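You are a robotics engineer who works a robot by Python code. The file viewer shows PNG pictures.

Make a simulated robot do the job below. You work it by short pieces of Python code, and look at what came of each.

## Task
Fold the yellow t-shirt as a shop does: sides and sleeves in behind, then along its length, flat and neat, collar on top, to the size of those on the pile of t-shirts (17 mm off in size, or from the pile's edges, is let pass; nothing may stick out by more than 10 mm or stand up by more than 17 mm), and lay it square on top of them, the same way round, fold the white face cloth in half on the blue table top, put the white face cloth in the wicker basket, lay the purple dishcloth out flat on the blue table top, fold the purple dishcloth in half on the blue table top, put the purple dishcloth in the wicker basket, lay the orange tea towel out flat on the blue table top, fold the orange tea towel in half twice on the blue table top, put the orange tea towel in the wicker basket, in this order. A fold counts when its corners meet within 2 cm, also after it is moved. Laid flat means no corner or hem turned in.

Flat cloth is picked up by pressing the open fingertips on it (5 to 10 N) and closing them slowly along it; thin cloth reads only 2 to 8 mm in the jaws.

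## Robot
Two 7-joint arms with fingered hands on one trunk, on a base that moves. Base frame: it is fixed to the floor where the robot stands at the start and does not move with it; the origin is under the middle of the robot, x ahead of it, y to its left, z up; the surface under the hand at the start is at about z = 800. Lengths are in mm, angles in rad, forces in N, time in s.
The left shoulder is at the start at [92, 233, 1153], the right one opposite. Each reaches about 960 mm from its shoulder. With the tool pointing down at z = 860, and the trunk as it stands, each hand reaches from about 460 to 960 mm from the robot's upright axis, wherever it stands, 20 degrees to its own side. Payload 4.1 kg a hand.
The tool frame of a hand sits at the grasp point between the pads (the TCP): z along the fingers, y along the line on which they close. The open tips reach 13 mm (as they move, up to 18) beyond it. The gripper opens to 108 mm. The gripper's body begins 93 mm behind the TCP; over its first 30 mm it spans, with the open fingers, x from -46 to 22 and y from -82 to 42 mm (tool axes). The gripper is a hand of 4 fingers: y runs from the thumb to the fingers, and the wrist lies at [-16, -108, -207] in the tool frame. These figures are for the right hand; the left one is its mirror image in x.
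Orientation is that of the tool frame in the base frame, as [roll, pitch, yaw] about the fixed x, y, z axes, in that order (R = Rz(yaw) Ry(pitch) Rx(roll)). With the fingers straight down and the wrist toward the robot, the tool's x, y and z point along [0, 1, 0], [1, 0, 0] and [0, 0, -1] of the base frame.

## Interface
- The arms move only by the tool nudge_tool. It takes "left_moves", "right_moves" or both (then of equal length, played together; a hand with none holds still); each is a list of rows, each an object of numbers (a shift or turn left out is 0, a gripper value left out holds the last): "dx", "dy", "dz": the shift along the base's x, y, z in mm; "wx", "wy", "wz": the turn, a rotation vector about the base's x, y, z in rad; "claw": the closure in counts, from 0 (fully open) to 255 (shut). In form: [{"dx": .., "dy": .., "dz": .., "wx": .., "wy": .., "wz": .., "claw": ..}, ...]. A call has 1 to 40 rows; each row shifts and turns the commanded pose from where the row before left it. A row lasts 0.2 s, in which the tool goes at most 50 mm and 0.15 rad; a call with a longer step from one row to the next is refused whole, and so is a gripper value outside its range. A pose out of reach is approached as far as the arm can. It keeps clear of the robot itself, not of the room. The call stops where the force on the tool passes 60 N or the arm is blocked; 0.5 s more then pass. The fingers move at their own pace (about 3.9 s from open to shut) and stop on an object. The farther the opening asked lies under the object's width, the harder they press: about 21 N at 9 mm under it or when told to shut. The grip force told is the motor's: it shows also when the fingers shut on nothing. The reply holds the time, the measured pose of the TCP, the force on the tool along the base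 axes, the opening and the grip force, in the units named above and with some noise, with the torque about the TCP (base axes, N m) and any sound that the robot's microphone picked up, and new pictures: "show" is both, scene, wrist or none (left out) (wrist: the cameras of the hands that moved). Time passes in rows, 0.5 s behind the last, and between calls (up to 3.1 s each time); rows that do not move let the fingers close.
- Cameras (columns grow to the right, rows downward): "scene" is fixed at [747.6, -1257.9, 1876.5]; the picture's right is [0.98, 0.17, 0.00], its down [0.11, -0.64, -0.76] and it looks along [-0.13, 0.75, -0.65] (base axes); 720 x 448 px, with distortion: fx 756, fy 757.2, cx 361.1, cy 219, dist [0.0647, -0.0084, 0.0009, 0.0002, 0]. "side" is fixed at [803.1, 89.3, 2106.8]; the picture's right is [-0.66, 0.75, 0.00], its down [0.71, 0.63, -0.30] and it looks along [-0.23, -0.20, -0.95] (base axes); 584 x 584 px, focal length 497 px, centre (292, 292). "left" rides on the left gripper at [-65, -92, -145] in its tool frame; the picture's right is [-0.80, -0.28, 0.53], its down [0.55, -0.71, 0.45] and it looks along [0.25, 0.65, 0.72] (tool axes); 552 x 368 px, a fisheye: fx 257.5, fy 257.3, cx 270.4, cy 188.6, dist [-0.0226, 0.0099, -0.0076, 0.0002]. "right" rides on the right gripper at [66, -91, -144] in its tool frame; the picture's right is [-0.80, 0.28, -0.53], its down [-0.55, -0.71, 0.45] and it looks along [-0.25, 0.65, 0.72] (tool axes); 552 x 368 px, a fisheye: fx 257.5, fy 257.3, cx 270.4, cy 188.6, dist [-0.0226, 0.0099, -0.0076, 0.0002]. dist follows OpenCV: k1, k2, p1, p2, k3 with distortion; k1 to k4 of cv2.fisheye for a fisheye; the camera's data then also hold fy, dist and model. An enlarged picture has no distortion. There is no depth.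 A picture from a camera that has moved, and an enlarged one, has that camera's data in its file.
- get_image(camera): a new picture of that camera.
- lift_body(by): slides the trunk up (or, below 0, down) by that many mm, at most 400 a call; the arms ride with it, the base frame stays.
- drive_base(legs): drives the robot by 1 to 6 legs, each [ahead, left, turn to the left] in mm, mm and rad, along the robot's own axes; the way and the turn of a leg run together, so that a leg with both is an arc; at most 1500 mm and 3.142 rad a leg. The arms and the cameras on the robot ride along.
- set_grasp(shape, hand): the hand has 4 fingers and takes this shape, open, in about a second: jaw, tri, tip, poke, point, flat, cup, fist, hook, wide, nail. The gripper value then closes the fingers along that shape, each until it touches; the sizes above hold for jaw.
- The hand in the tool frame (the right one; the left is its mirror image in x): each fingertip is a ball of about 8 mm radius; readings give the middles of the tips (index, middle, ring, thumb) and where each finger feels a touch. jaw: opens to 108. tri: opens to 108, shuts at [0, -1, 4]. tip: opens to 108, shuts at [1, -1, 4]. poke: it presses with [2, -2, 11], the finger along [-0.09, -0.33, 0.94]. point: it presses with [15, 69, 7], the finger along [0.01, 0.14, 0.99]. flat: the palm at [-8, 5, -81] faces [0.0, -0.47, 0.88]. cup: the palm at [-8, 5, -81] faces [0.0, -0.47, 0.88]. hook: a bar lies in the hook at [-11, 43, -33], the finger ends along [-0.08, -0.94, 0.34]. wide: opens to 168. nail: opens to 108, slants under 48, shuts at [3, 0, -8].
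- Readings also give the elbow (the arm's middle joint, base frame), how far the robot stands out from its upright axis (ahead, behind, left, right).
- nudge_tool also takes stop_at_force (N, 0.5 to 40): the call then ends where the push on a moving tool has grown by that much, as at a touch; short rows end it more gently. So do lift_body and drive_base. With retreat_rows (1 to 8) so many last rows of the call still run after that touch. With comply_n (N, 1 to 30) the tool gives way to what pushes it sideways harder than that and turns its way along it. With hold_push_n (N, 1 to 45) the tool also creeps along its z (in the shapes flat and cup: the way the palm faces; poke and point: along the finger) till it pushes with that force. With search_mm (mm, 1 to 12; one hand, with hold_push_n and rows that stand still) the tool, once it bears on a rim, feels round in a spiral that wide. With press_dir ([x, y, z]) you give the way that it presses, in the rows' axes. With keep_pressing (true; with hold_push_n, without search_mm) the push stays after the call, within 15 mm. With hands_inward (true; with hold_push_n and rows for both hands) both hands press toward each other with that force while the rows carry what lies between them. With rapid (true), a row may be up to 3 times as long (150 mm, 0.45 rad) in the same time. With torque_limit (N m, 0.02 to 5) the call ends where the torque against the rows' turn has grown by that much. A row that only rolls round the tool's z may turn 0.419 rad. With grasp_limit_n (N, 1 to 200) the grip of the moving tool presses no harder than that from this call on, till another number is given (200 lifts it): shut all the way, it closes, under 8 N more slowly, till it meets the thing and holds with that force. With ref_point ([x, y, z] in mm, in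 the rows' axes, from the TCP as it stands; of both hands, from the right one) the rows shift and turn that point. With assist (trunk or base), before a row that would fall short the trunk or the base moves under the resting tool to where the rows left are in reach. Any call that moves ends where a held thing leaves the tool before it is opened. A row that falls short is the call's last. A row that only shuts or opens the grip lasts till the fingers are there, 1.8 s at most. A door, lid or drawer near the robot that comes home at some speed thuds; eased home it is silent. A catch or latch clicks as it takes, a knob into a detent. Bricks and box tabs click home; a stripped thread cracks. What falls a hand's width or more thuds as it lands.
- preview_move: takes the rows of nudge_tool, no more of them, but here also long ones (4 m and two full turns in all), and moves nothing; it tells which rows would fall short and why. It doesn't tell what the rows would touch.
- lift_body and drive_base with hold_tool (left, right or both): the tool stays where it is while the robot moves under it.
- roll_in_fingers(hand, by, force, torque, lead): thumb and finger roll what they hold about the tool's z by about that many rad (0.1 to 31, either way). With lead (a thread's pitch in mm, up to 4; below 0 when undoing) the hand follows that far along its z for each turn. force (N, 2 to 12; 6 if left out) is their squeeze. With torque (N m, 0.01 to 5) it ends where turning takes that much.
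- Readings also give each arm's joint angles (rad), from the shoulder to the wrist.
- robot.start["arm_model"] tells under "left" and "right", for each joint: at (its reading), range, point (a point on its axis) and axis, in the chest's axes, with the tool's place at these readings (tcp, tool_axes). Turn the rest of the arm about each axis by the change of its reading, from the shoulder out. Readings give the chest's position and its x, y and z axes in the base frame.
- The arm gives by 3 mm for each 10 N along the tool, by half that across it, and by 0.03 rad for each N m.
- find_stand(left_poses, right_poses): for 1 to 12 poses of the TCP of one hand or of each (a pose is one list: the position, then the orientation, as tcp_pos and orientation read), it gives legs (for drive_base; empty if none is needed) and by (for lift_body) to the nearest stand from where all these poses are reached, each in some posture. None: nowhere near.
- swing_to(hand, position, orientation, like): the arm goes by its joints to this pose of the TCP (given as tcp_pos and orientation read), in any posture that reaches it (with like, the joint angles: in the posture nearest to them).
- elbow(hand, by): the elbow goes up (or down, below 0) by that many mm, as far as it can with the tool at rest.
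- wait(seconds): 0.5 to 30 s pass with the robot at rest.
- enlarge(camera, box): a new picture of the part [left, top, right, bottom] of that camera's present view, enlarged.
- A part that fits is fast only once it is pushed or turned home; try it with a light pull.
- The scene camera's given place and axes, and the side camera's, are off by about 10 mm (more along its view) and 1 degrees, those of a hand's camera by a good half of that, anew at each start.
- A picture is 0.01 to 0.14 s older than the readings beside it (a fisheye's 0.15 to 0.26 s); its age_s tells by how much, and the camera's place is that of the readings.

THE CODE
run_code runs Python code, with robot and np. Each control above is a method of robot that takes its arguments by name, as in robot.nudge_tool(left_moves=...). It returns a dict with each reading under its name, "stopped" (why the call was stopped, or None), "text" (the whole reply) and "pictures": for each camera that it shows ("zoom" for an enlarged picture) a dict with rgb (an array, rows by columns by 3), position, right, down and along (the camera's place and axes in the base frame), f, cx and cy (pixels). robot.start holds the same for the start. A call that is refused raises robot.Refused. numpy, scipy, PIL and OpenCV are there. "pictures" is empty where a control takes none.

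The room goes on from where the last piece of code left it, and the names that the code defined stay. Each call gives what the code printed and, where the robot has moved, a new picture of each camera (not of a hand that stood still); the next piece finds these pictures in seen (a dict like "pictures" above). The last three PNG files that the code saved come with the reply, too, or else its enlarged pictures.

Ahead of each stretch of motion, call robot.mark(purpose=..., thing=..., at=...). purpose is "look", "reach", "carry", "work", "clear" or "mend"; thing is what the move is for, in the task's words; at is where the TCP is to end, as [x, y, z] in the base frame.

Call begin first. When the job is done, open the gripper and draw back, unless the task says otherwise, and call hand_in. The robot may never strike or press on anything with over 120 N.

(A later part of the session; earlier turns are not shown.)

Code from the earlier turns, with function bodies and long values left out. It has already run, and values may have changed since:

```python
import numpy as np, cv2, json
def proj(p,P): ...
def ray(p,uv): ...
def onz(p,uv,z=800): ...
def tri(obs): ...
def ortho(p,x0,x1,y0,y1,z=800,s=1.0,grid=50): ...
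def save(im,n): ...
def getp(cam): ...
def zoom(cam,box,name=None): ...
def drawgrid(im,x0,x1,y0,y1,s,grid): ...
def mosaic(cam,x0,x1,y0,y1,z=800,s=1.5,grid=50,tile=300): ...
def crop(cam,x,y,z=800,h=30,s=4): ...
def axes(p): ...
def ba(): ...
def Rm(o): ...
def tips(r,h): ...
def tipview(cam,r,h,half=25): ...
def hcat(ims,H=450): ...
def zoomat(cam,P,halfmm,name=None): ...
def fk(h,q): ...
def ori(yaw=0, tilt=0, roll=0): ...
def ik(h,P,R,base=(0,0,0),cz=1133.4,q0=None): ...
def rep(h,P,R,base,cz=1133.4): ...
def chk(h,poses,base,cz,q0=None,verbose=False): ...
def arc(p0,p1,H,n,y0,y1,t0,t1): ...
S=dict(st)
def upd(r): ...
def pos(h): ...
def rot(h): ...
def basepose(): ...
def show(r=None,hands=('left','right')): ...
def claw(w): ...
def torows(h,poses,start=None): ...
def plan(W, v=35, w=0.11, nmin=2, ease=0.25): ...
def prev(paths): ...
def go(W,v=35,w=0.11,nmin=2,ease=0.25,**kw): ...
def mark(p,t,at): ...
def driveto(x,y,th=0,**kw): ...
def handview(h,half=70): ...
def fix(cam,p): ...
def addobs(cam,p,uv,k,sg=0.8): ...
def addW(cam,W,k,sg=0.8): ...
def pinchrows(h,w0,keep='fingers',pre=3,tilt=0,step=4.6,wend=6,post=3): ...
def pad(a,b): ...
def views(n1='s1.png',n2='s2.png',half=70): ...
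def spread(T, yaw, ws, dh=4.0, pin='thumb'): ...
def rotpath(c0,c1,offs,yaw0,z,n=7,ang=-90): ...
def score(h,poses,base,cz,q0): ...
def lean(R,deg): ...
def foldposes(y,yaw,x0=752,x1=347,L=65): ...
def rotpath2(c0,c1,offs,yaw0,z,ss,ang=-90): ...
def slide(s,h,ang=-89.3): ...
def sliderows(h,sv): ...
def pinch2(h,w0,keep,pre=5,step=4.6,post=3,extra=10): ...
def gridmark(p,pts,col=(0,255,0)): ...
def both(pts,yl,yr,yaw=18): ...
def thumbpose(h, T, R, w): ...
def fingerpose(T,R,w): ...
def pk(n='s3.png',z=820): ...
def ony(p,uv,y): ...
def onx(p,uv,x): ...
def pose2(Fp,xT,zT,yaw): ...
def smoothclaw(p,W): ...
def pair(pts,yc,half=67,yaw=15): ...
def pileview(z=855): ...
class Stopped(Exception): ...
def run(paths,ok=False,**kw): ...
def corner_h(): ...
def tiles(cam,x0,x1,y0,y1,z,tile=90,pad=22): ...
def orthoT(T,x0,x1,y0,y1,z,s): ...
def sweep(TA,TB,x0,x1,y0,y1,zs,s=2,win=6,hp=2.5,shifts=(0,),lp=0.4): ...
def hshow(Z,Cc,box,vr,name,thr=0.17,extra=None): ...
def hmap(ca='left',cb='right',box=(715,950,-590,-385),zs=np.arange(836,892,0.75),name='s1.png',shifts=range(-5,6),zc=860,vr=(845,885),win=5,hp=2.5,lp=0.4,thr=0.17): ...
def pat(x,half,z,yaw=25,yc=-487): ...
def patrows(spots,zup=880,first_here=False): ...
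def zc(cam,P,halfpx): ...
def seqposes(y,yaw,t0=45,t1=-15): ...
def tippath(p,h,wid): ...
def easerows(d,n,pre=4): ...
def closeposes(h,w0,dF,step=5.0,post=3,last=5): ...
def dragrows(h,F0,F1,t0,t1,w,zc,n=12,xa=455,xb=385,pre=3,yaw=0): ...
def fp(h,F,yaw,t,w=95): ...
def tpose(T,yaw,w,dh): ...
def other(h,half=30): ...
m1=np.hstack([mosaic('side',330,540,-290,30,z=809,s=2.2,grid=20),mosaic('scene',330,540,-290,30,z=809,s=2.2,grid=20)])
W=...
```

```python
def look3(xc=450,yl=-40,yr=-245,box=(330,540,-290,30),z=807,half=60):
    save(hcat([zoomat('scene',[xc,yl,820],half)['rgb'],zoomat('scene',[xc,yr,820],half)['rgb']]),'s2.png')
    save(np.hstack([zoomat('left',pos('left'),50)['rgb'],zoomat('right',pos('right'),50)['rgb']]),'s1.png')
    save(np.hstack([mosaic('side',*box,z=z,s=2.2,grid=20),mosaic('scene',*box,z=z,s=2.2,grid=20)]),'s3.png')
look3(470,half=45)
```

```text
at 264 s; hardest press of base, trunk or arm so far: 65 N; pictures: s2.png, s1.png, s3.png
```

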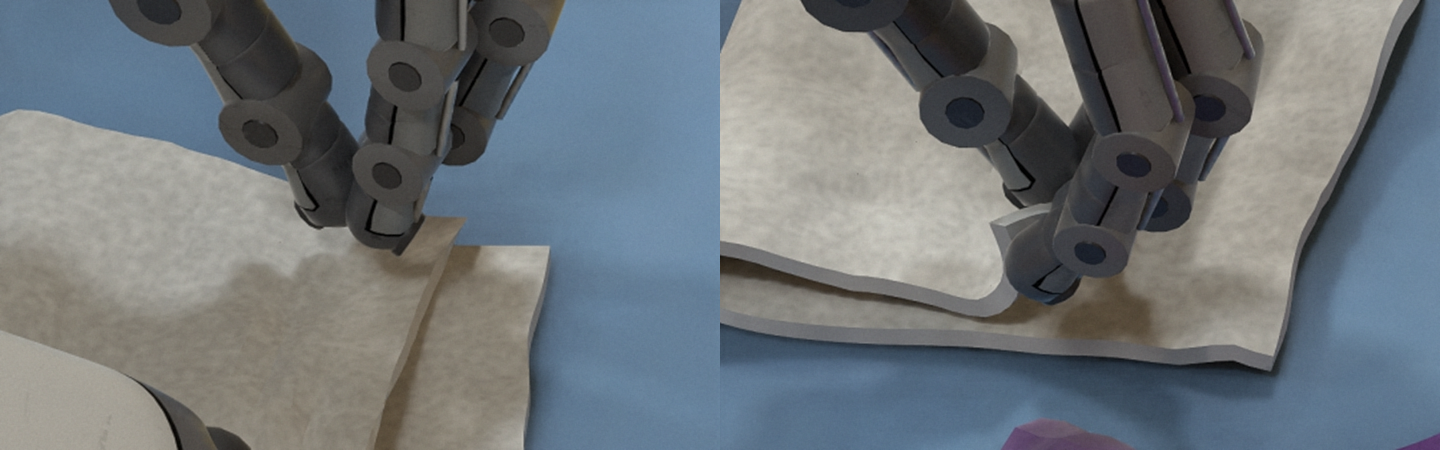

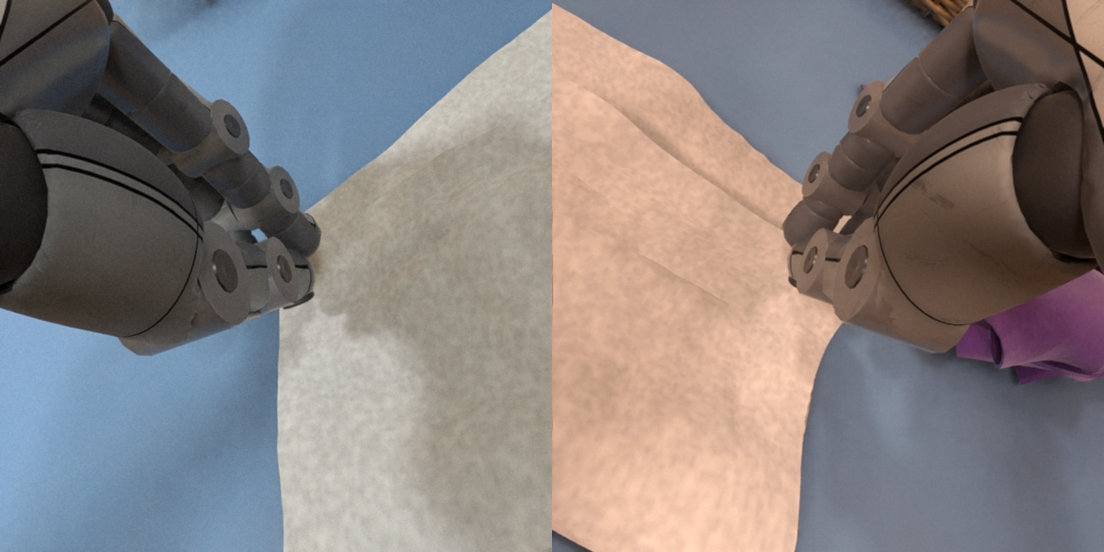

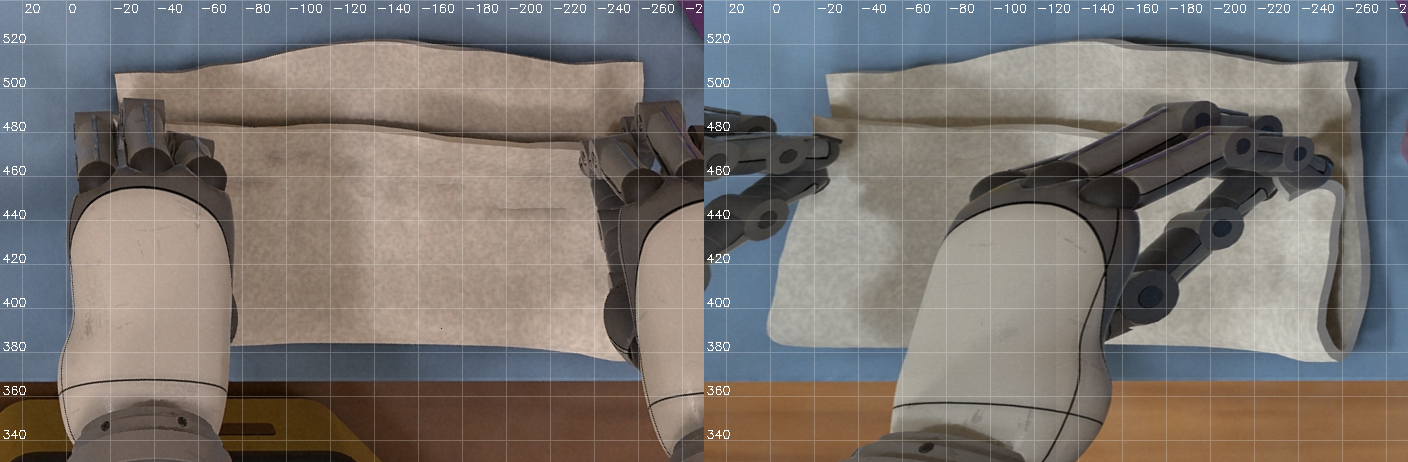

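```python
Rl=ori(-14,-20)
PLh=np.array([505,-108,834])-Rl@[0,23,4]
W={'left':[(pos('left')+[6,-12,14],ori(-3,2),claw(30)),(PLh+[-6,10,12],ori(-10,-12)),(PLh,Rl)],
   'right':[(pos('right')+[-2,1,10],ori(3,8)),(pos('right')+[-7,5,24],ori(9,7)),(np.array([455,-237,868]),ori(13,5))]}
p=plan(W,v=12,w=0.06); prev(p)
mark('mend','white face cloth',W['right'][-1][0])
run(p); show(); print(np.round(tips(S,'left'),1))
look3(470,yl=-90,half=70)
```

```text
rows 13 every row is in reach
left fingertips at the last pose, as now bent (base frame): [[486.0, -112.0, 840.0], [490.0, -94.0, 840.0], [497.0, -77.0, 844.0], [478.0, -102.0, 844.0]]
right fingertips at the last pose, as now bent (base frame): [[459.0, -228.0, 865.0], [465.0, -245.0, 865.0], [464.0, -262.0, 869.0], [451.0, -236.0, 866.0]]
t 269.1 stopped None base [-171.4, -127.7, 0.007] cz 1179.4
  left [485.4, -103.2, 845.6] yaw/tilt/roll [-13.9 -19.8   0.1] F [-1.3, 0.2, 1.1] w 30.6 gf 0.1 q [ 1.06  0.47 -1.04  1.62  0.9  -1.52  0.98]
     tips [[-8.9, 22.5, 3.9], [10.4, 23.6, 3.9], [28.1, 23.6, 1.7], [1.7, -23.2, 3.3]] {}
  right [455.0, -237.2, 867.8] yaw/tilt/roll [13.   5.   0.1] F [0.9, -1.3, -0.8] w 1.0 gf 11.1 q [ 1.25  0.96 -1.63  2.12  0.44 -1.07  1.61]
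     tips [[7.9, 5.8, 4.2], [-10.1, 8.3, 4.1], [-26.8, 3.1, 0.2], [2.1, -4.1, 2.4]] {}
[[ 502.5 -116.6  834.3]
 [ 508.2  -98.1  834. ]
 [ 513.2  -81.1  836.1]
 [ 463.5  -96.   850.4]]
at 269 s; hardest press of base, trunk or arm so far: 65 N; pictures: scene, right, left, side, s2.png, s1.png, s3.png
```

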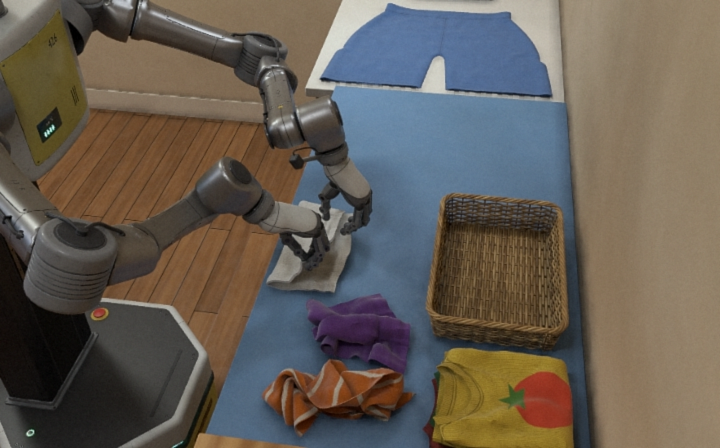

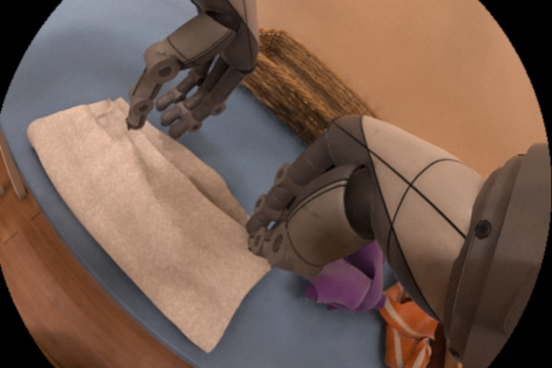

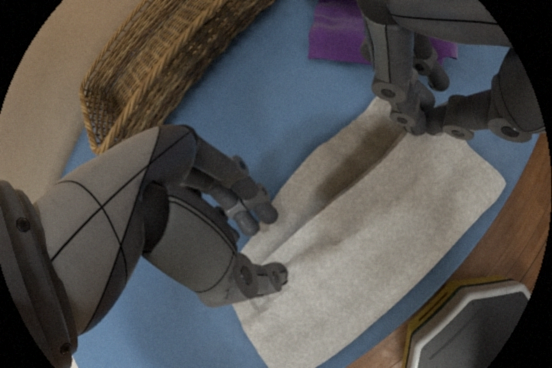

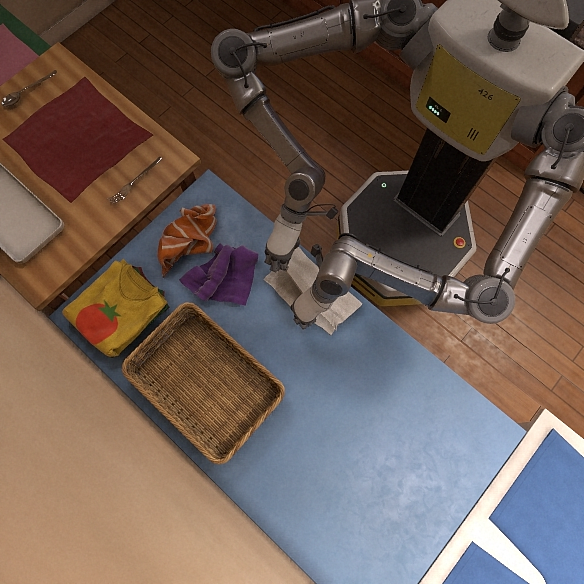

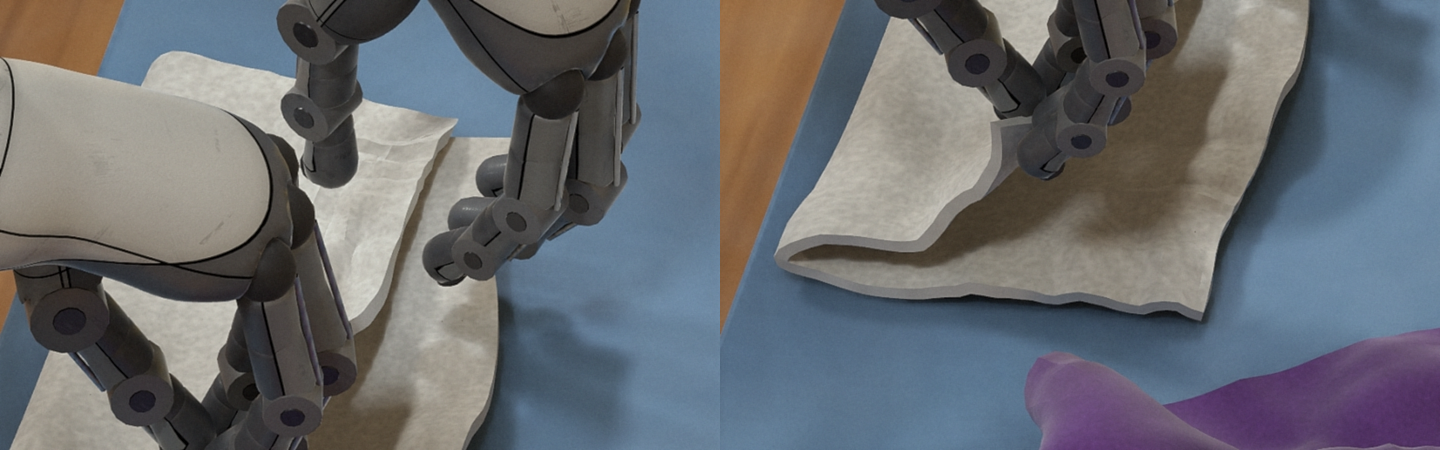

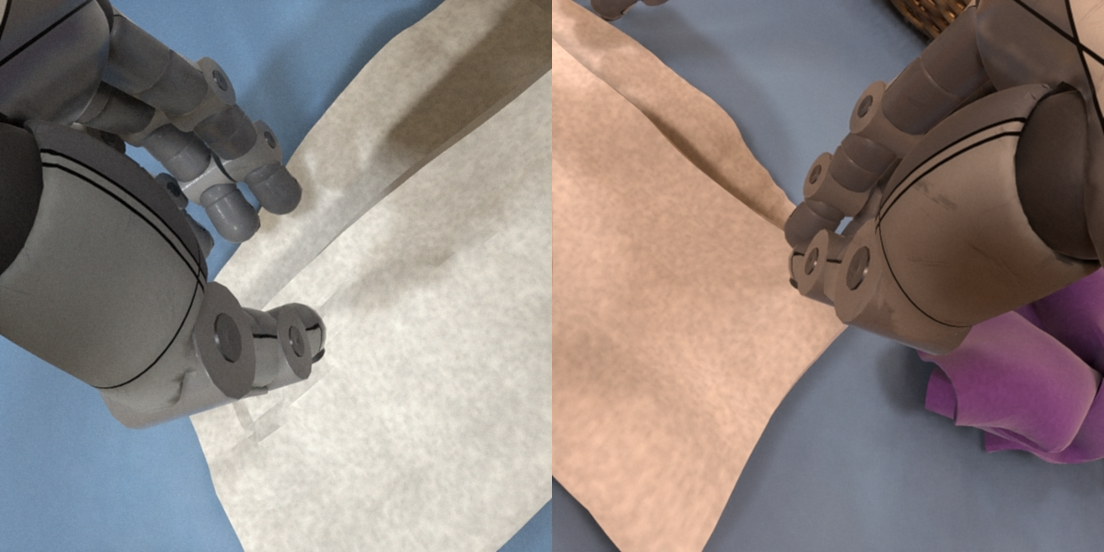

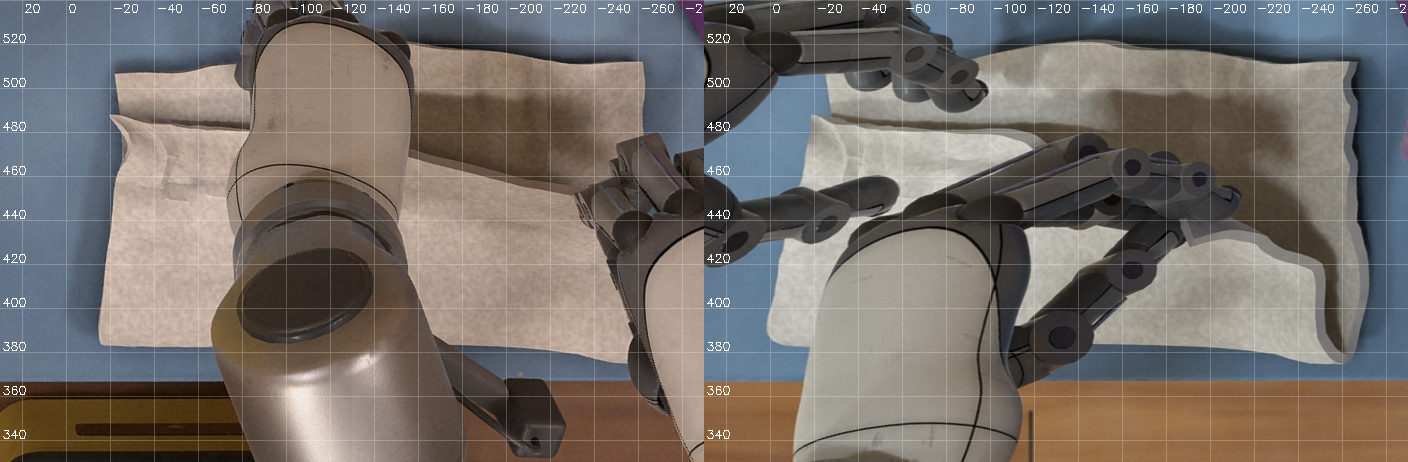

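```python
Rl=ori(-14,-22)
PL1=np.array([496,-123,814.5])-Rl@[0,23,4]
W={'left':[((pos('left')+PL1)/2+[2,-3,3],Rl),(PL1,Rl)],
   'right':[(np.array([452,-240,877]),ori(15,5)),(np.array([449,-243,886]),ori(17,5))]}
print(np.linalg.norm((PL1+Rl@[-65,-92,-145])-(W['right'][-1][0]+W['right'][-1][1]@[66,-91,-144])))
p=plan(W,v=7,w=0.06); prev(p)
mark('mend','white face cloth',PL1)
run(p); show(); print(np.round(tips(S,'left'),1))
look3(470,yl=-110,half=55)
```

```text
109.42847874828963
rows 6 every row is in reach
left fingertips at the last pose, as now bent (base frame): [[494.0, -131.0, 815.0], [499.0, -113.0, 815.0], [504.0, -96.0, 818.0], [455.0, -111.0, 833.0]]
right fingertips at the last pose, as now bent (base frame): [[453.0, -233.0, 883.0], [460.0, -250.0, 884.0], [460.0, -267.0, 887.0], [445.0, -242.0, 885.0]]
t 270.8 stopped None base [-171.4, -127.7, 0.007] cz 1179.0
  left [476.6, -118.2, 827.4] yaw/tilt/roll [-14.1 -22.   -0.3] F [-0.3, 0.7, 0.3] w 30.6 gf 0.1 q [ 1.05  0.43 -1.06  1.58  0.9  -1.52  0.98]
     tips [[-8.9, 22.5, 3.9], [10.4, 23.6, 3.9], [28.1, 23.6, 1.7], [1.7, -23.2, 3.3]] {}
  right [449.0, -243.4, 886.7] yaw/tilt/roll [16.9  4.9 -0. ] F [-0.2, -1.0, -1.7] w 1.0 gf 11.2 q [ 1.29  1.02 -1.64  2.15  0.47 -1.01  1.55]
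     tips [[7.9, 5.8, 4.2], [-9.8, 7.3, 4.7], [-26.8, 3.1, 0.2], [2.1, -4.1, 2.4]] {}
[[ 493.3 -131.6  815.4]
 [ 498.9 -113.1  814.9]
 [ 504.   -96.1  816.9]
 [ 454.9 -111.   833. ]]
at 271 s; hardest press of base, trunk or arm so far: 65 N; pictures: scene, right, left, side, s2.png, s1.png, s3.png
```

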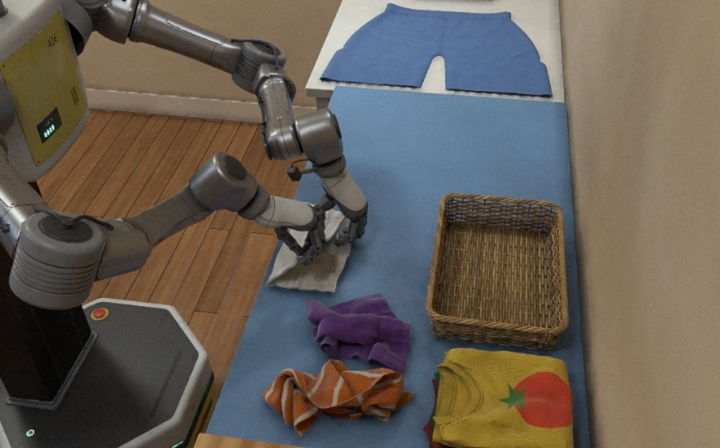

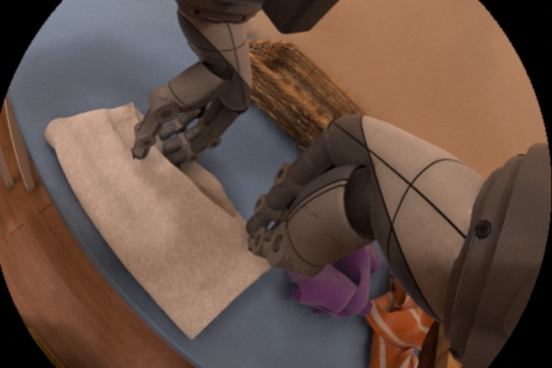

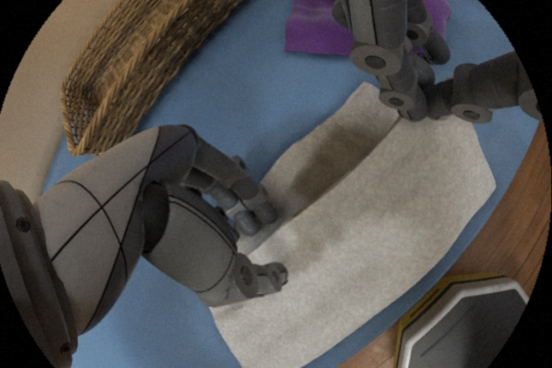

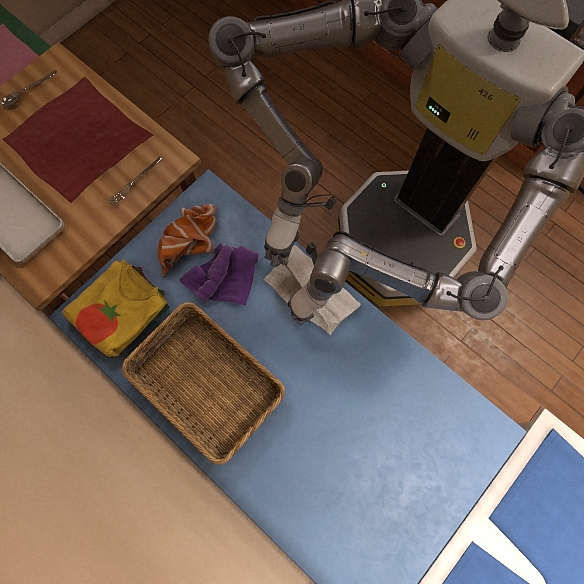

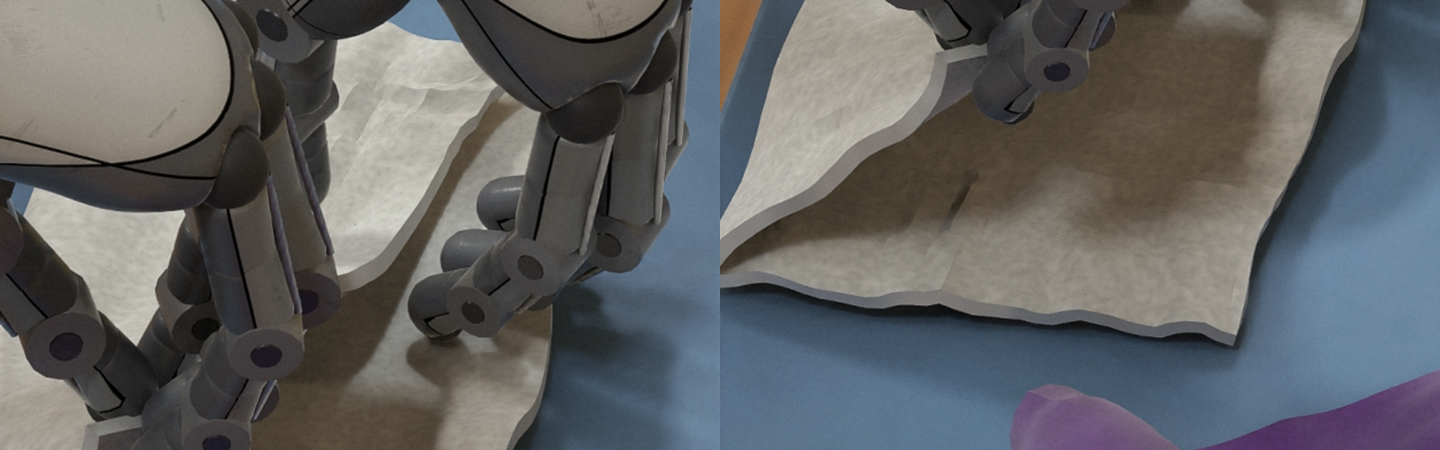

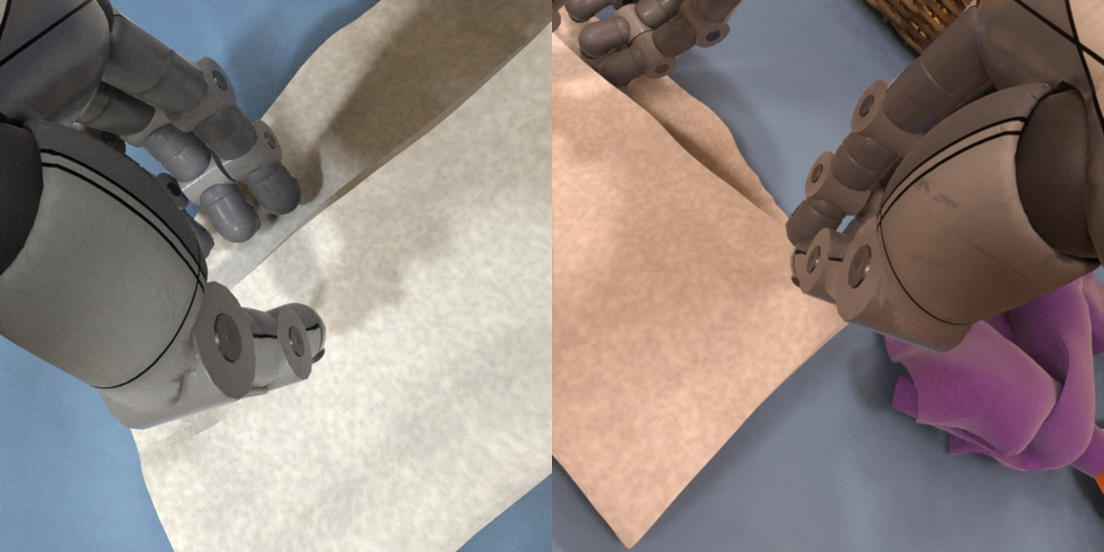

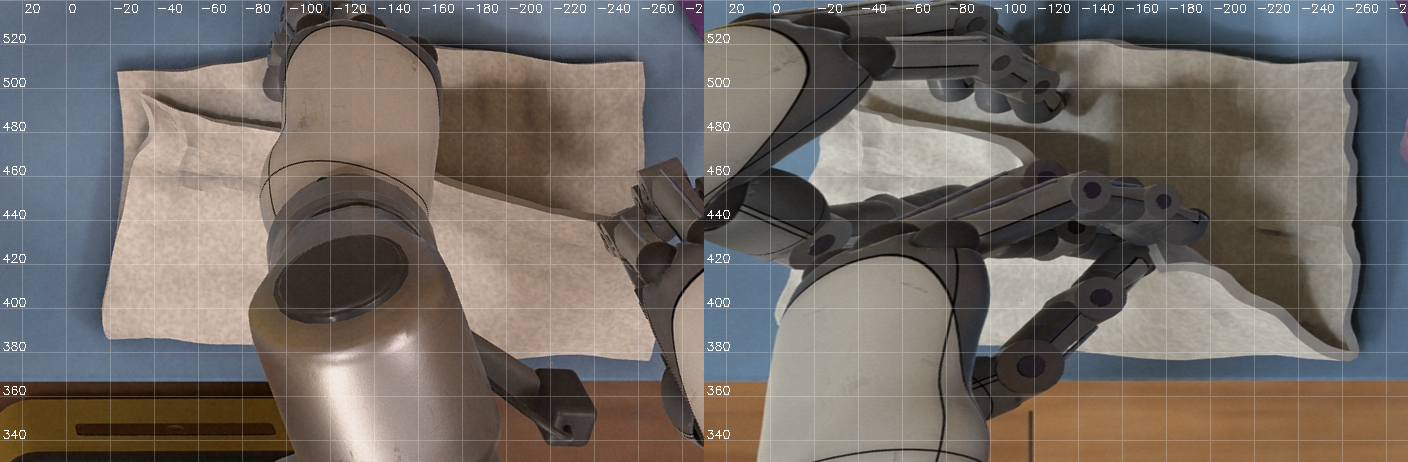

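```python
def fq(F,yaw,t,w): R=ori(yaw,t); return (np.array(F,float)-R@[0,w/2+8,4],R)
W={'left':[fq([480,-120,814.5],-14,-22,30),fq([466,-114,816],-13,-22,30),fq([468,-88,819],-12,-22,30),fq([475,-56,820],-11,-22,30)]}
p=plan(W,v=9,w=0.06)
mark('mend','white face cloth',W['left'][-1][0])
run(p); show(); print(np.round(tips(S,'left'),1))
look3(470,yl=-60,half=55)
```

```text
t 274.1 stopped None base [-171.4, -127.7, 0.007] cz 1179.3
  left [456.0, -52.0, 831.8] yaw/tilt/roll [-11.2 -22.    0.3] F [-1.7, 0.4, 0.4] w 30.6 gf 0.0 q [ 0.98  0.58 -1.02  1.76  0.91 -1.56  1.02]
     tips [[-8.9, 22.5, 3.9], [10.4, 23.6, 3.9], [28.1, 23.6, 1.7], [1.7, -23.2, 3.3]] {}
  right [449.0, -243.0, 886.4] yaw/tilt/roll [16.9  4.9 -0. ] F [-0.3, -1.1, -1.5] w 0.7 gf 11.4 q [ 1.29  1.02 -1.64  2.15  0.47 -1.01  1.55]
     tips [[7.9, 5.8, 4.2], [-9.8, 7.3, 4.7], [-26.8, 3.1, 0.2], [2.1, -4.1, 2.4]] {}
[[473.3 -64.5 819.7]
 [478.1 -45.8 819.4]
 [482.4 -28.6 821.5]
 [434.  -45.9 837.4]]
at 274 s; hardest press of base, trunk or arm so far: 65 N; pictures: scene, left, side, s2.png, s1.png, s3.png
```

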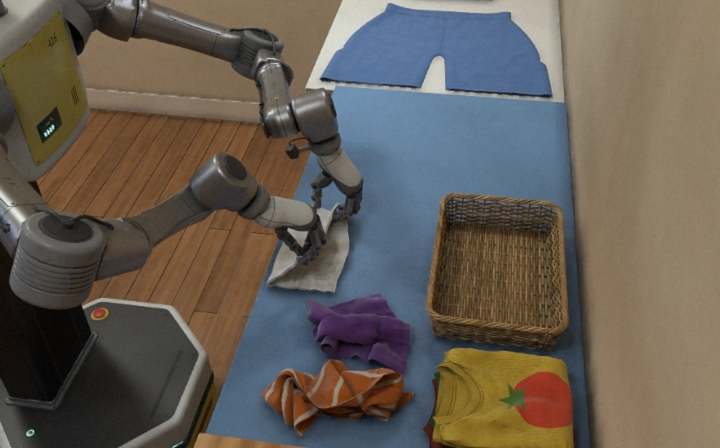

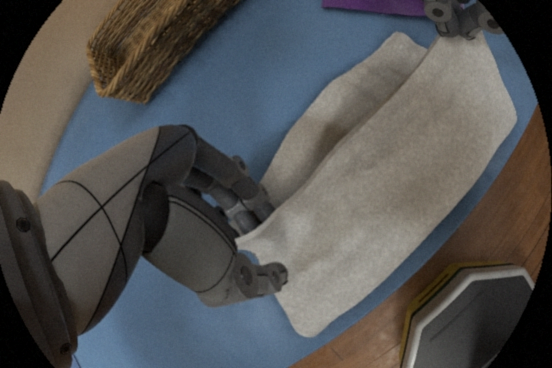

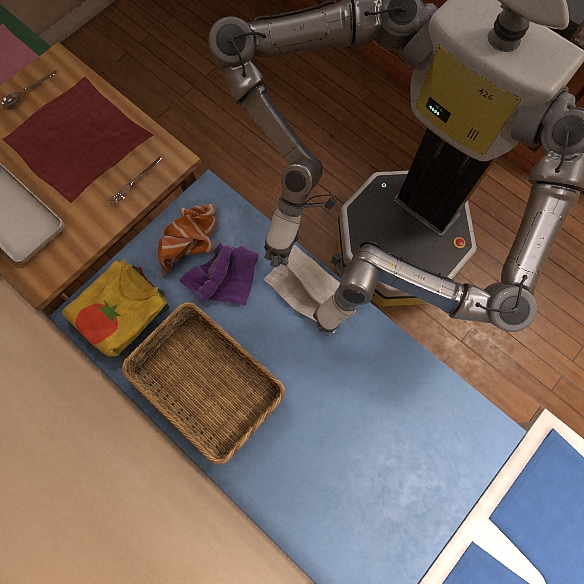

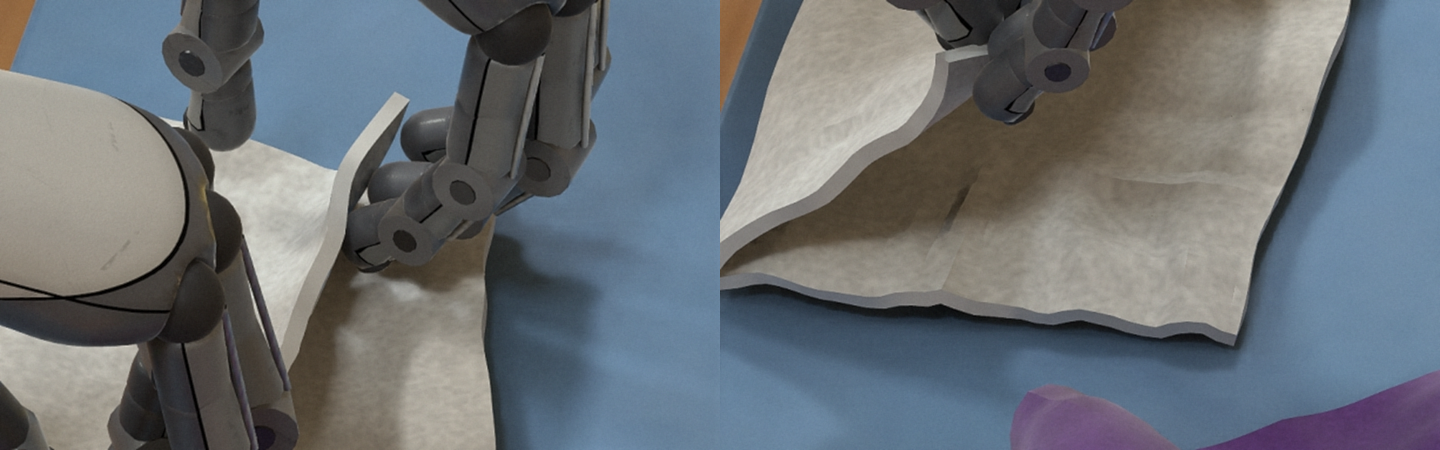

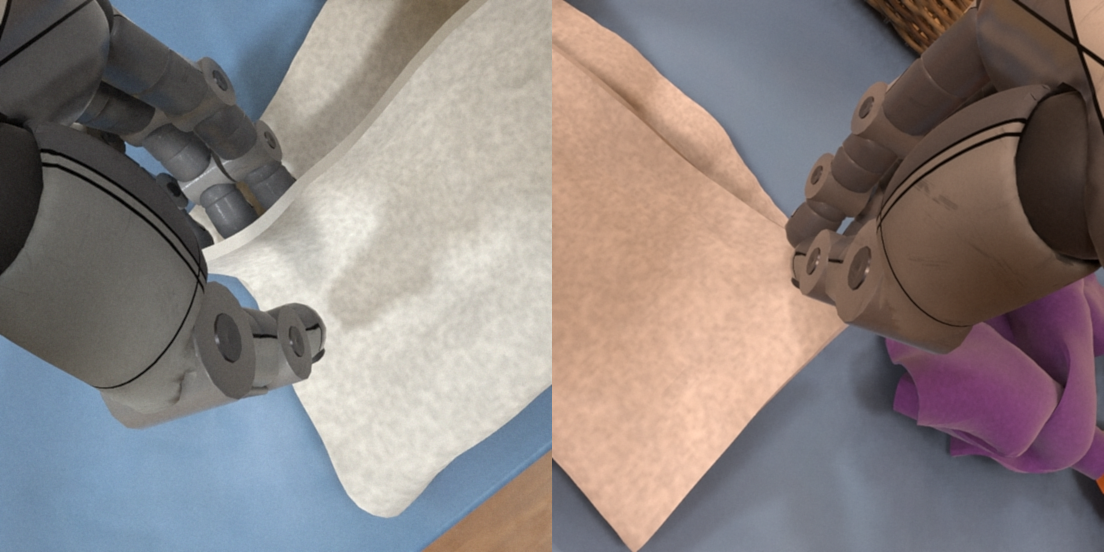

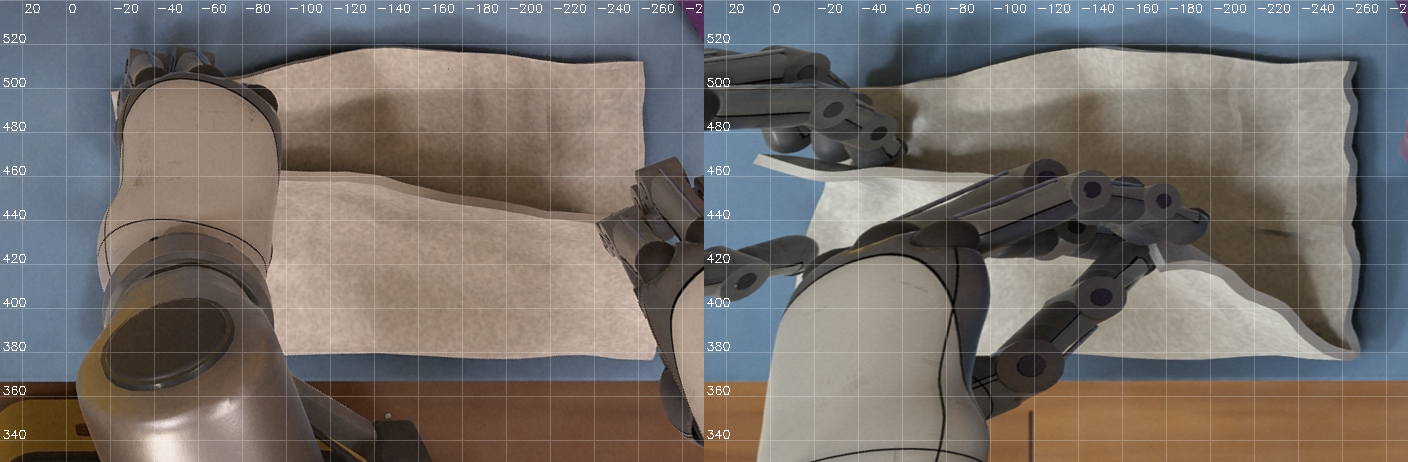

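```python
ws=[26,21,16,11,6,0,0,0,0]; ts=[-17,-12,-8,-6,-5,-5,-5,-5,-5]; zs=[818.5,817.5,817,817,817,817,817,817,817]
p={'left':[]}
for w,t,z in zip(ws,ts,zs):
    a=fq([474,-54,z],-9,t,max(w,4)); p['left'].append((a[0],a[1],claw(w)))
mark('mend','white face cloth',p['left'][-1][0])
run(p); show(); print(np.round(tips(S,'left'),1))
look3(470,yl=-50,half=45)
```

```text
t 276.4 stopped None base [-171.4, -127.7, 0.007] cz 1179.3
  left [464.1, -52.1, 822.2] yaw/tilt/roll [-8.7 -5.4 -0.1] F [-1.9, 0.8, 1.4] w 0.0 gf 11.1 q [ 0.86  0.62 -1.07  1.9   0.55 -1.43  1.16]
     tips [[-9.6, 4.9, 5.0], [8.9, 5.2, 6.0], [28.6, 0.9, 0.6], [-0.3, -11.6, 4.3]] {}
  right [449.0, -242.9, 886.5] yaw/tilt/roll [16.9  4.9 -0. ] F [0.1, -1.0, -1.5] w 1.0 gf 10.7 q [ 1.29  1.02 -1.64  2.15  0.47 -1.01  1.55]
     tips [[7.9, 5.8, 4.2], [-9.8, 7.3, 4.7], [-26.8, 3.1, 0.2], [2.1, -4.1, 2.4]] {}
[[467.  -62.3 816.8]
 [470.  -44.  815.7]
 [469.3 -24.  821.5]
 [452.2 -50.6 819. ]]
at 277 s; hardest press of base, trunk or arm so far: 65 N; pictures: scene, left, side, s2.png, s1.png, s3.png
```

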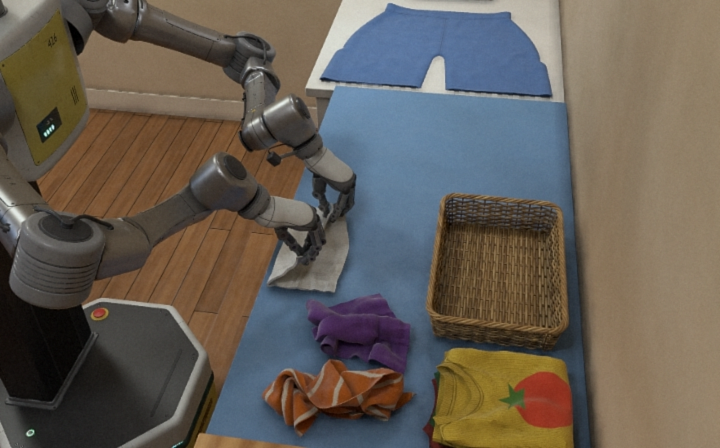

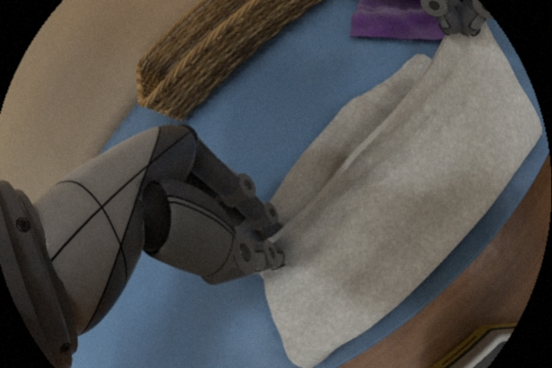

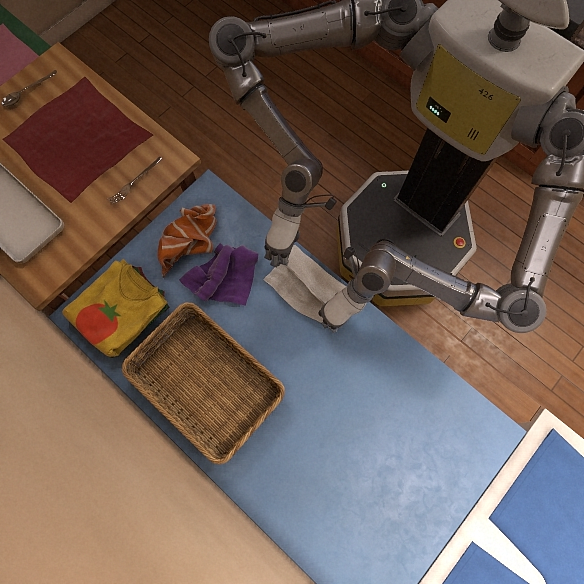

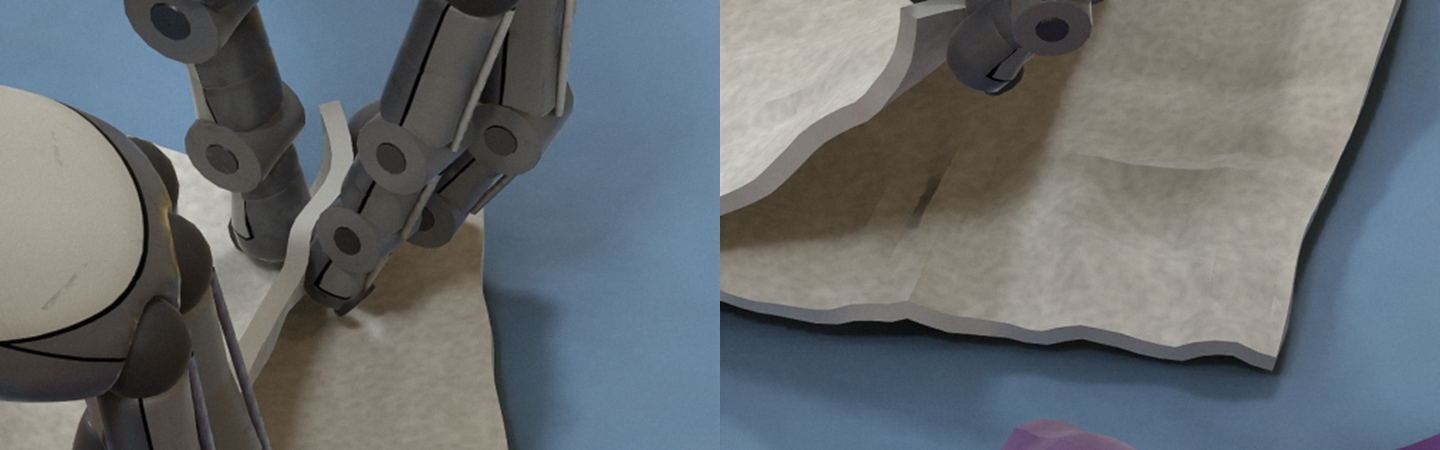

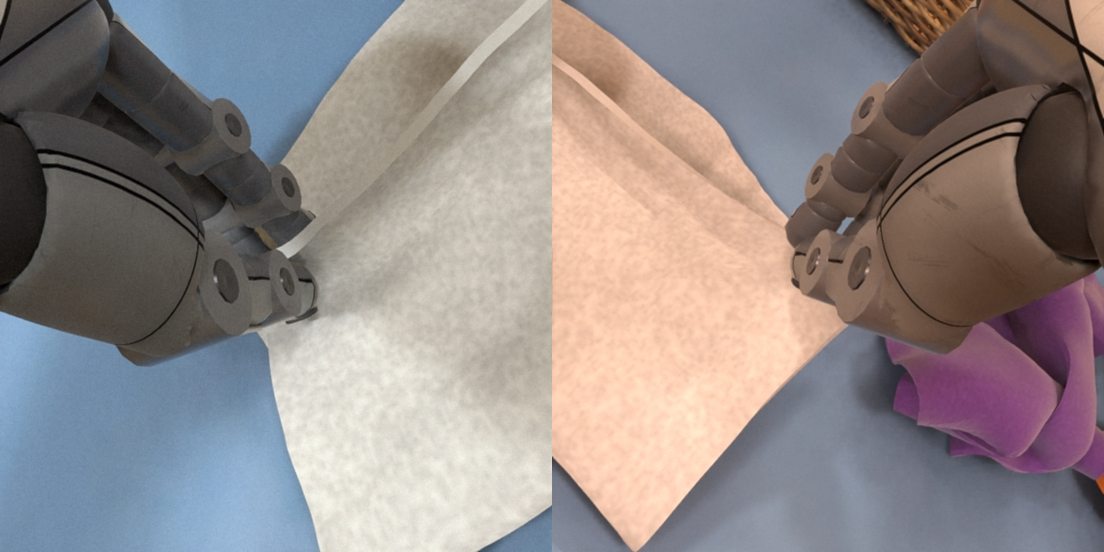

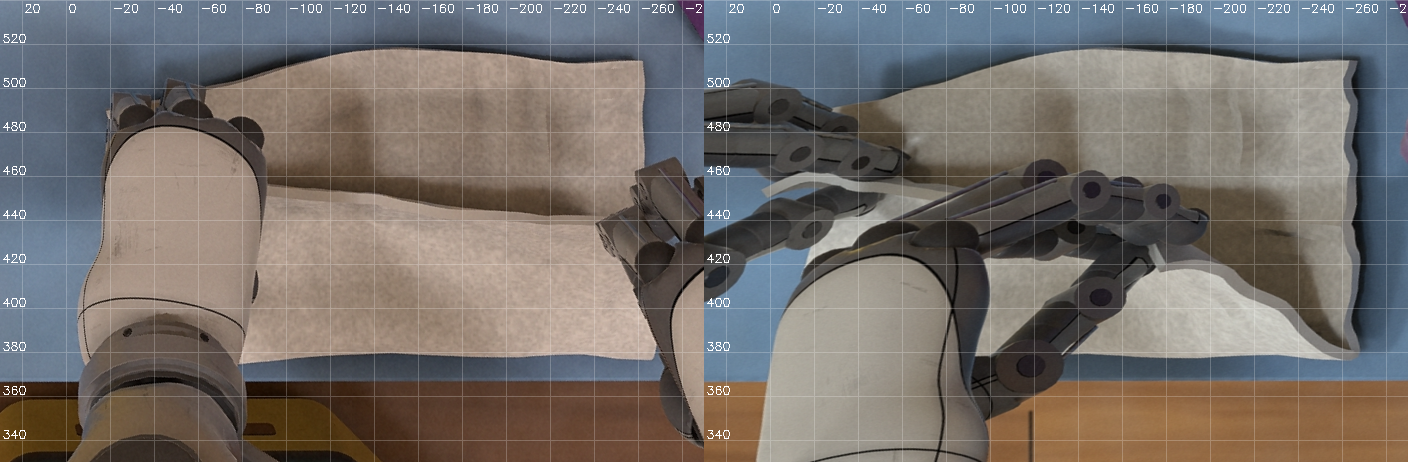

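```python
W={'left':[([468,-48,838],ori(-3,-9)),([478,-45,832],ori(3,-14)),([484,-44,824],ori(4,-15))],
   'right':[([478,-243,868],ori(12,-4)),([503,-242,840],ori(7,-12)),([514,-241,824],ori(5,-15))]}
mark('mend','white face cloth',W['right'][-1][0])
go(W,v=13,w=0.06); show()
look3(470,yl=-40,half=55,box=(340,560,-290,30))
```

```text
t 279.1 stopped None base [-171.4, -127.7, 0.007] cz 1179.9
  left [484.3, -44.4, 823.4] yaw/tilt/roll [  3.9 -14.7  -0.1] F [-1.1, 0.0, 0.1] w 0.0 gf 11.2 q [ 0.92  0.55 -1.    1.74  0.7  -1.57  1.25]
     tips [[-10.4, 5.8, 4.8], [9.4, 5.2, 5.4], [28.6, 0.9, 0.6], [-1.2, -9.1, 4.5]] {}
  right [514.1, -240.4, 823.9] yaw/tilt/roll [  5.4 -15.1   0.1] F [0.7, -1.5, 0.0] w 0.3 gf 10.6 q [ 1.39  0.78 -1.67  1.7   1.06 -1.    1.34]
     tips [[9.2, 5.7, 4.5], [-9.0, 7.2, 4.0], [-27.1, 1.7, -0.2], [1.8, -2.3, 2.0]] {}
at 279 s; hardest press of base, trunk or arm so far: 65 N; pictures: scene, right, left, side, s2.png, s1.png, s3.png
```

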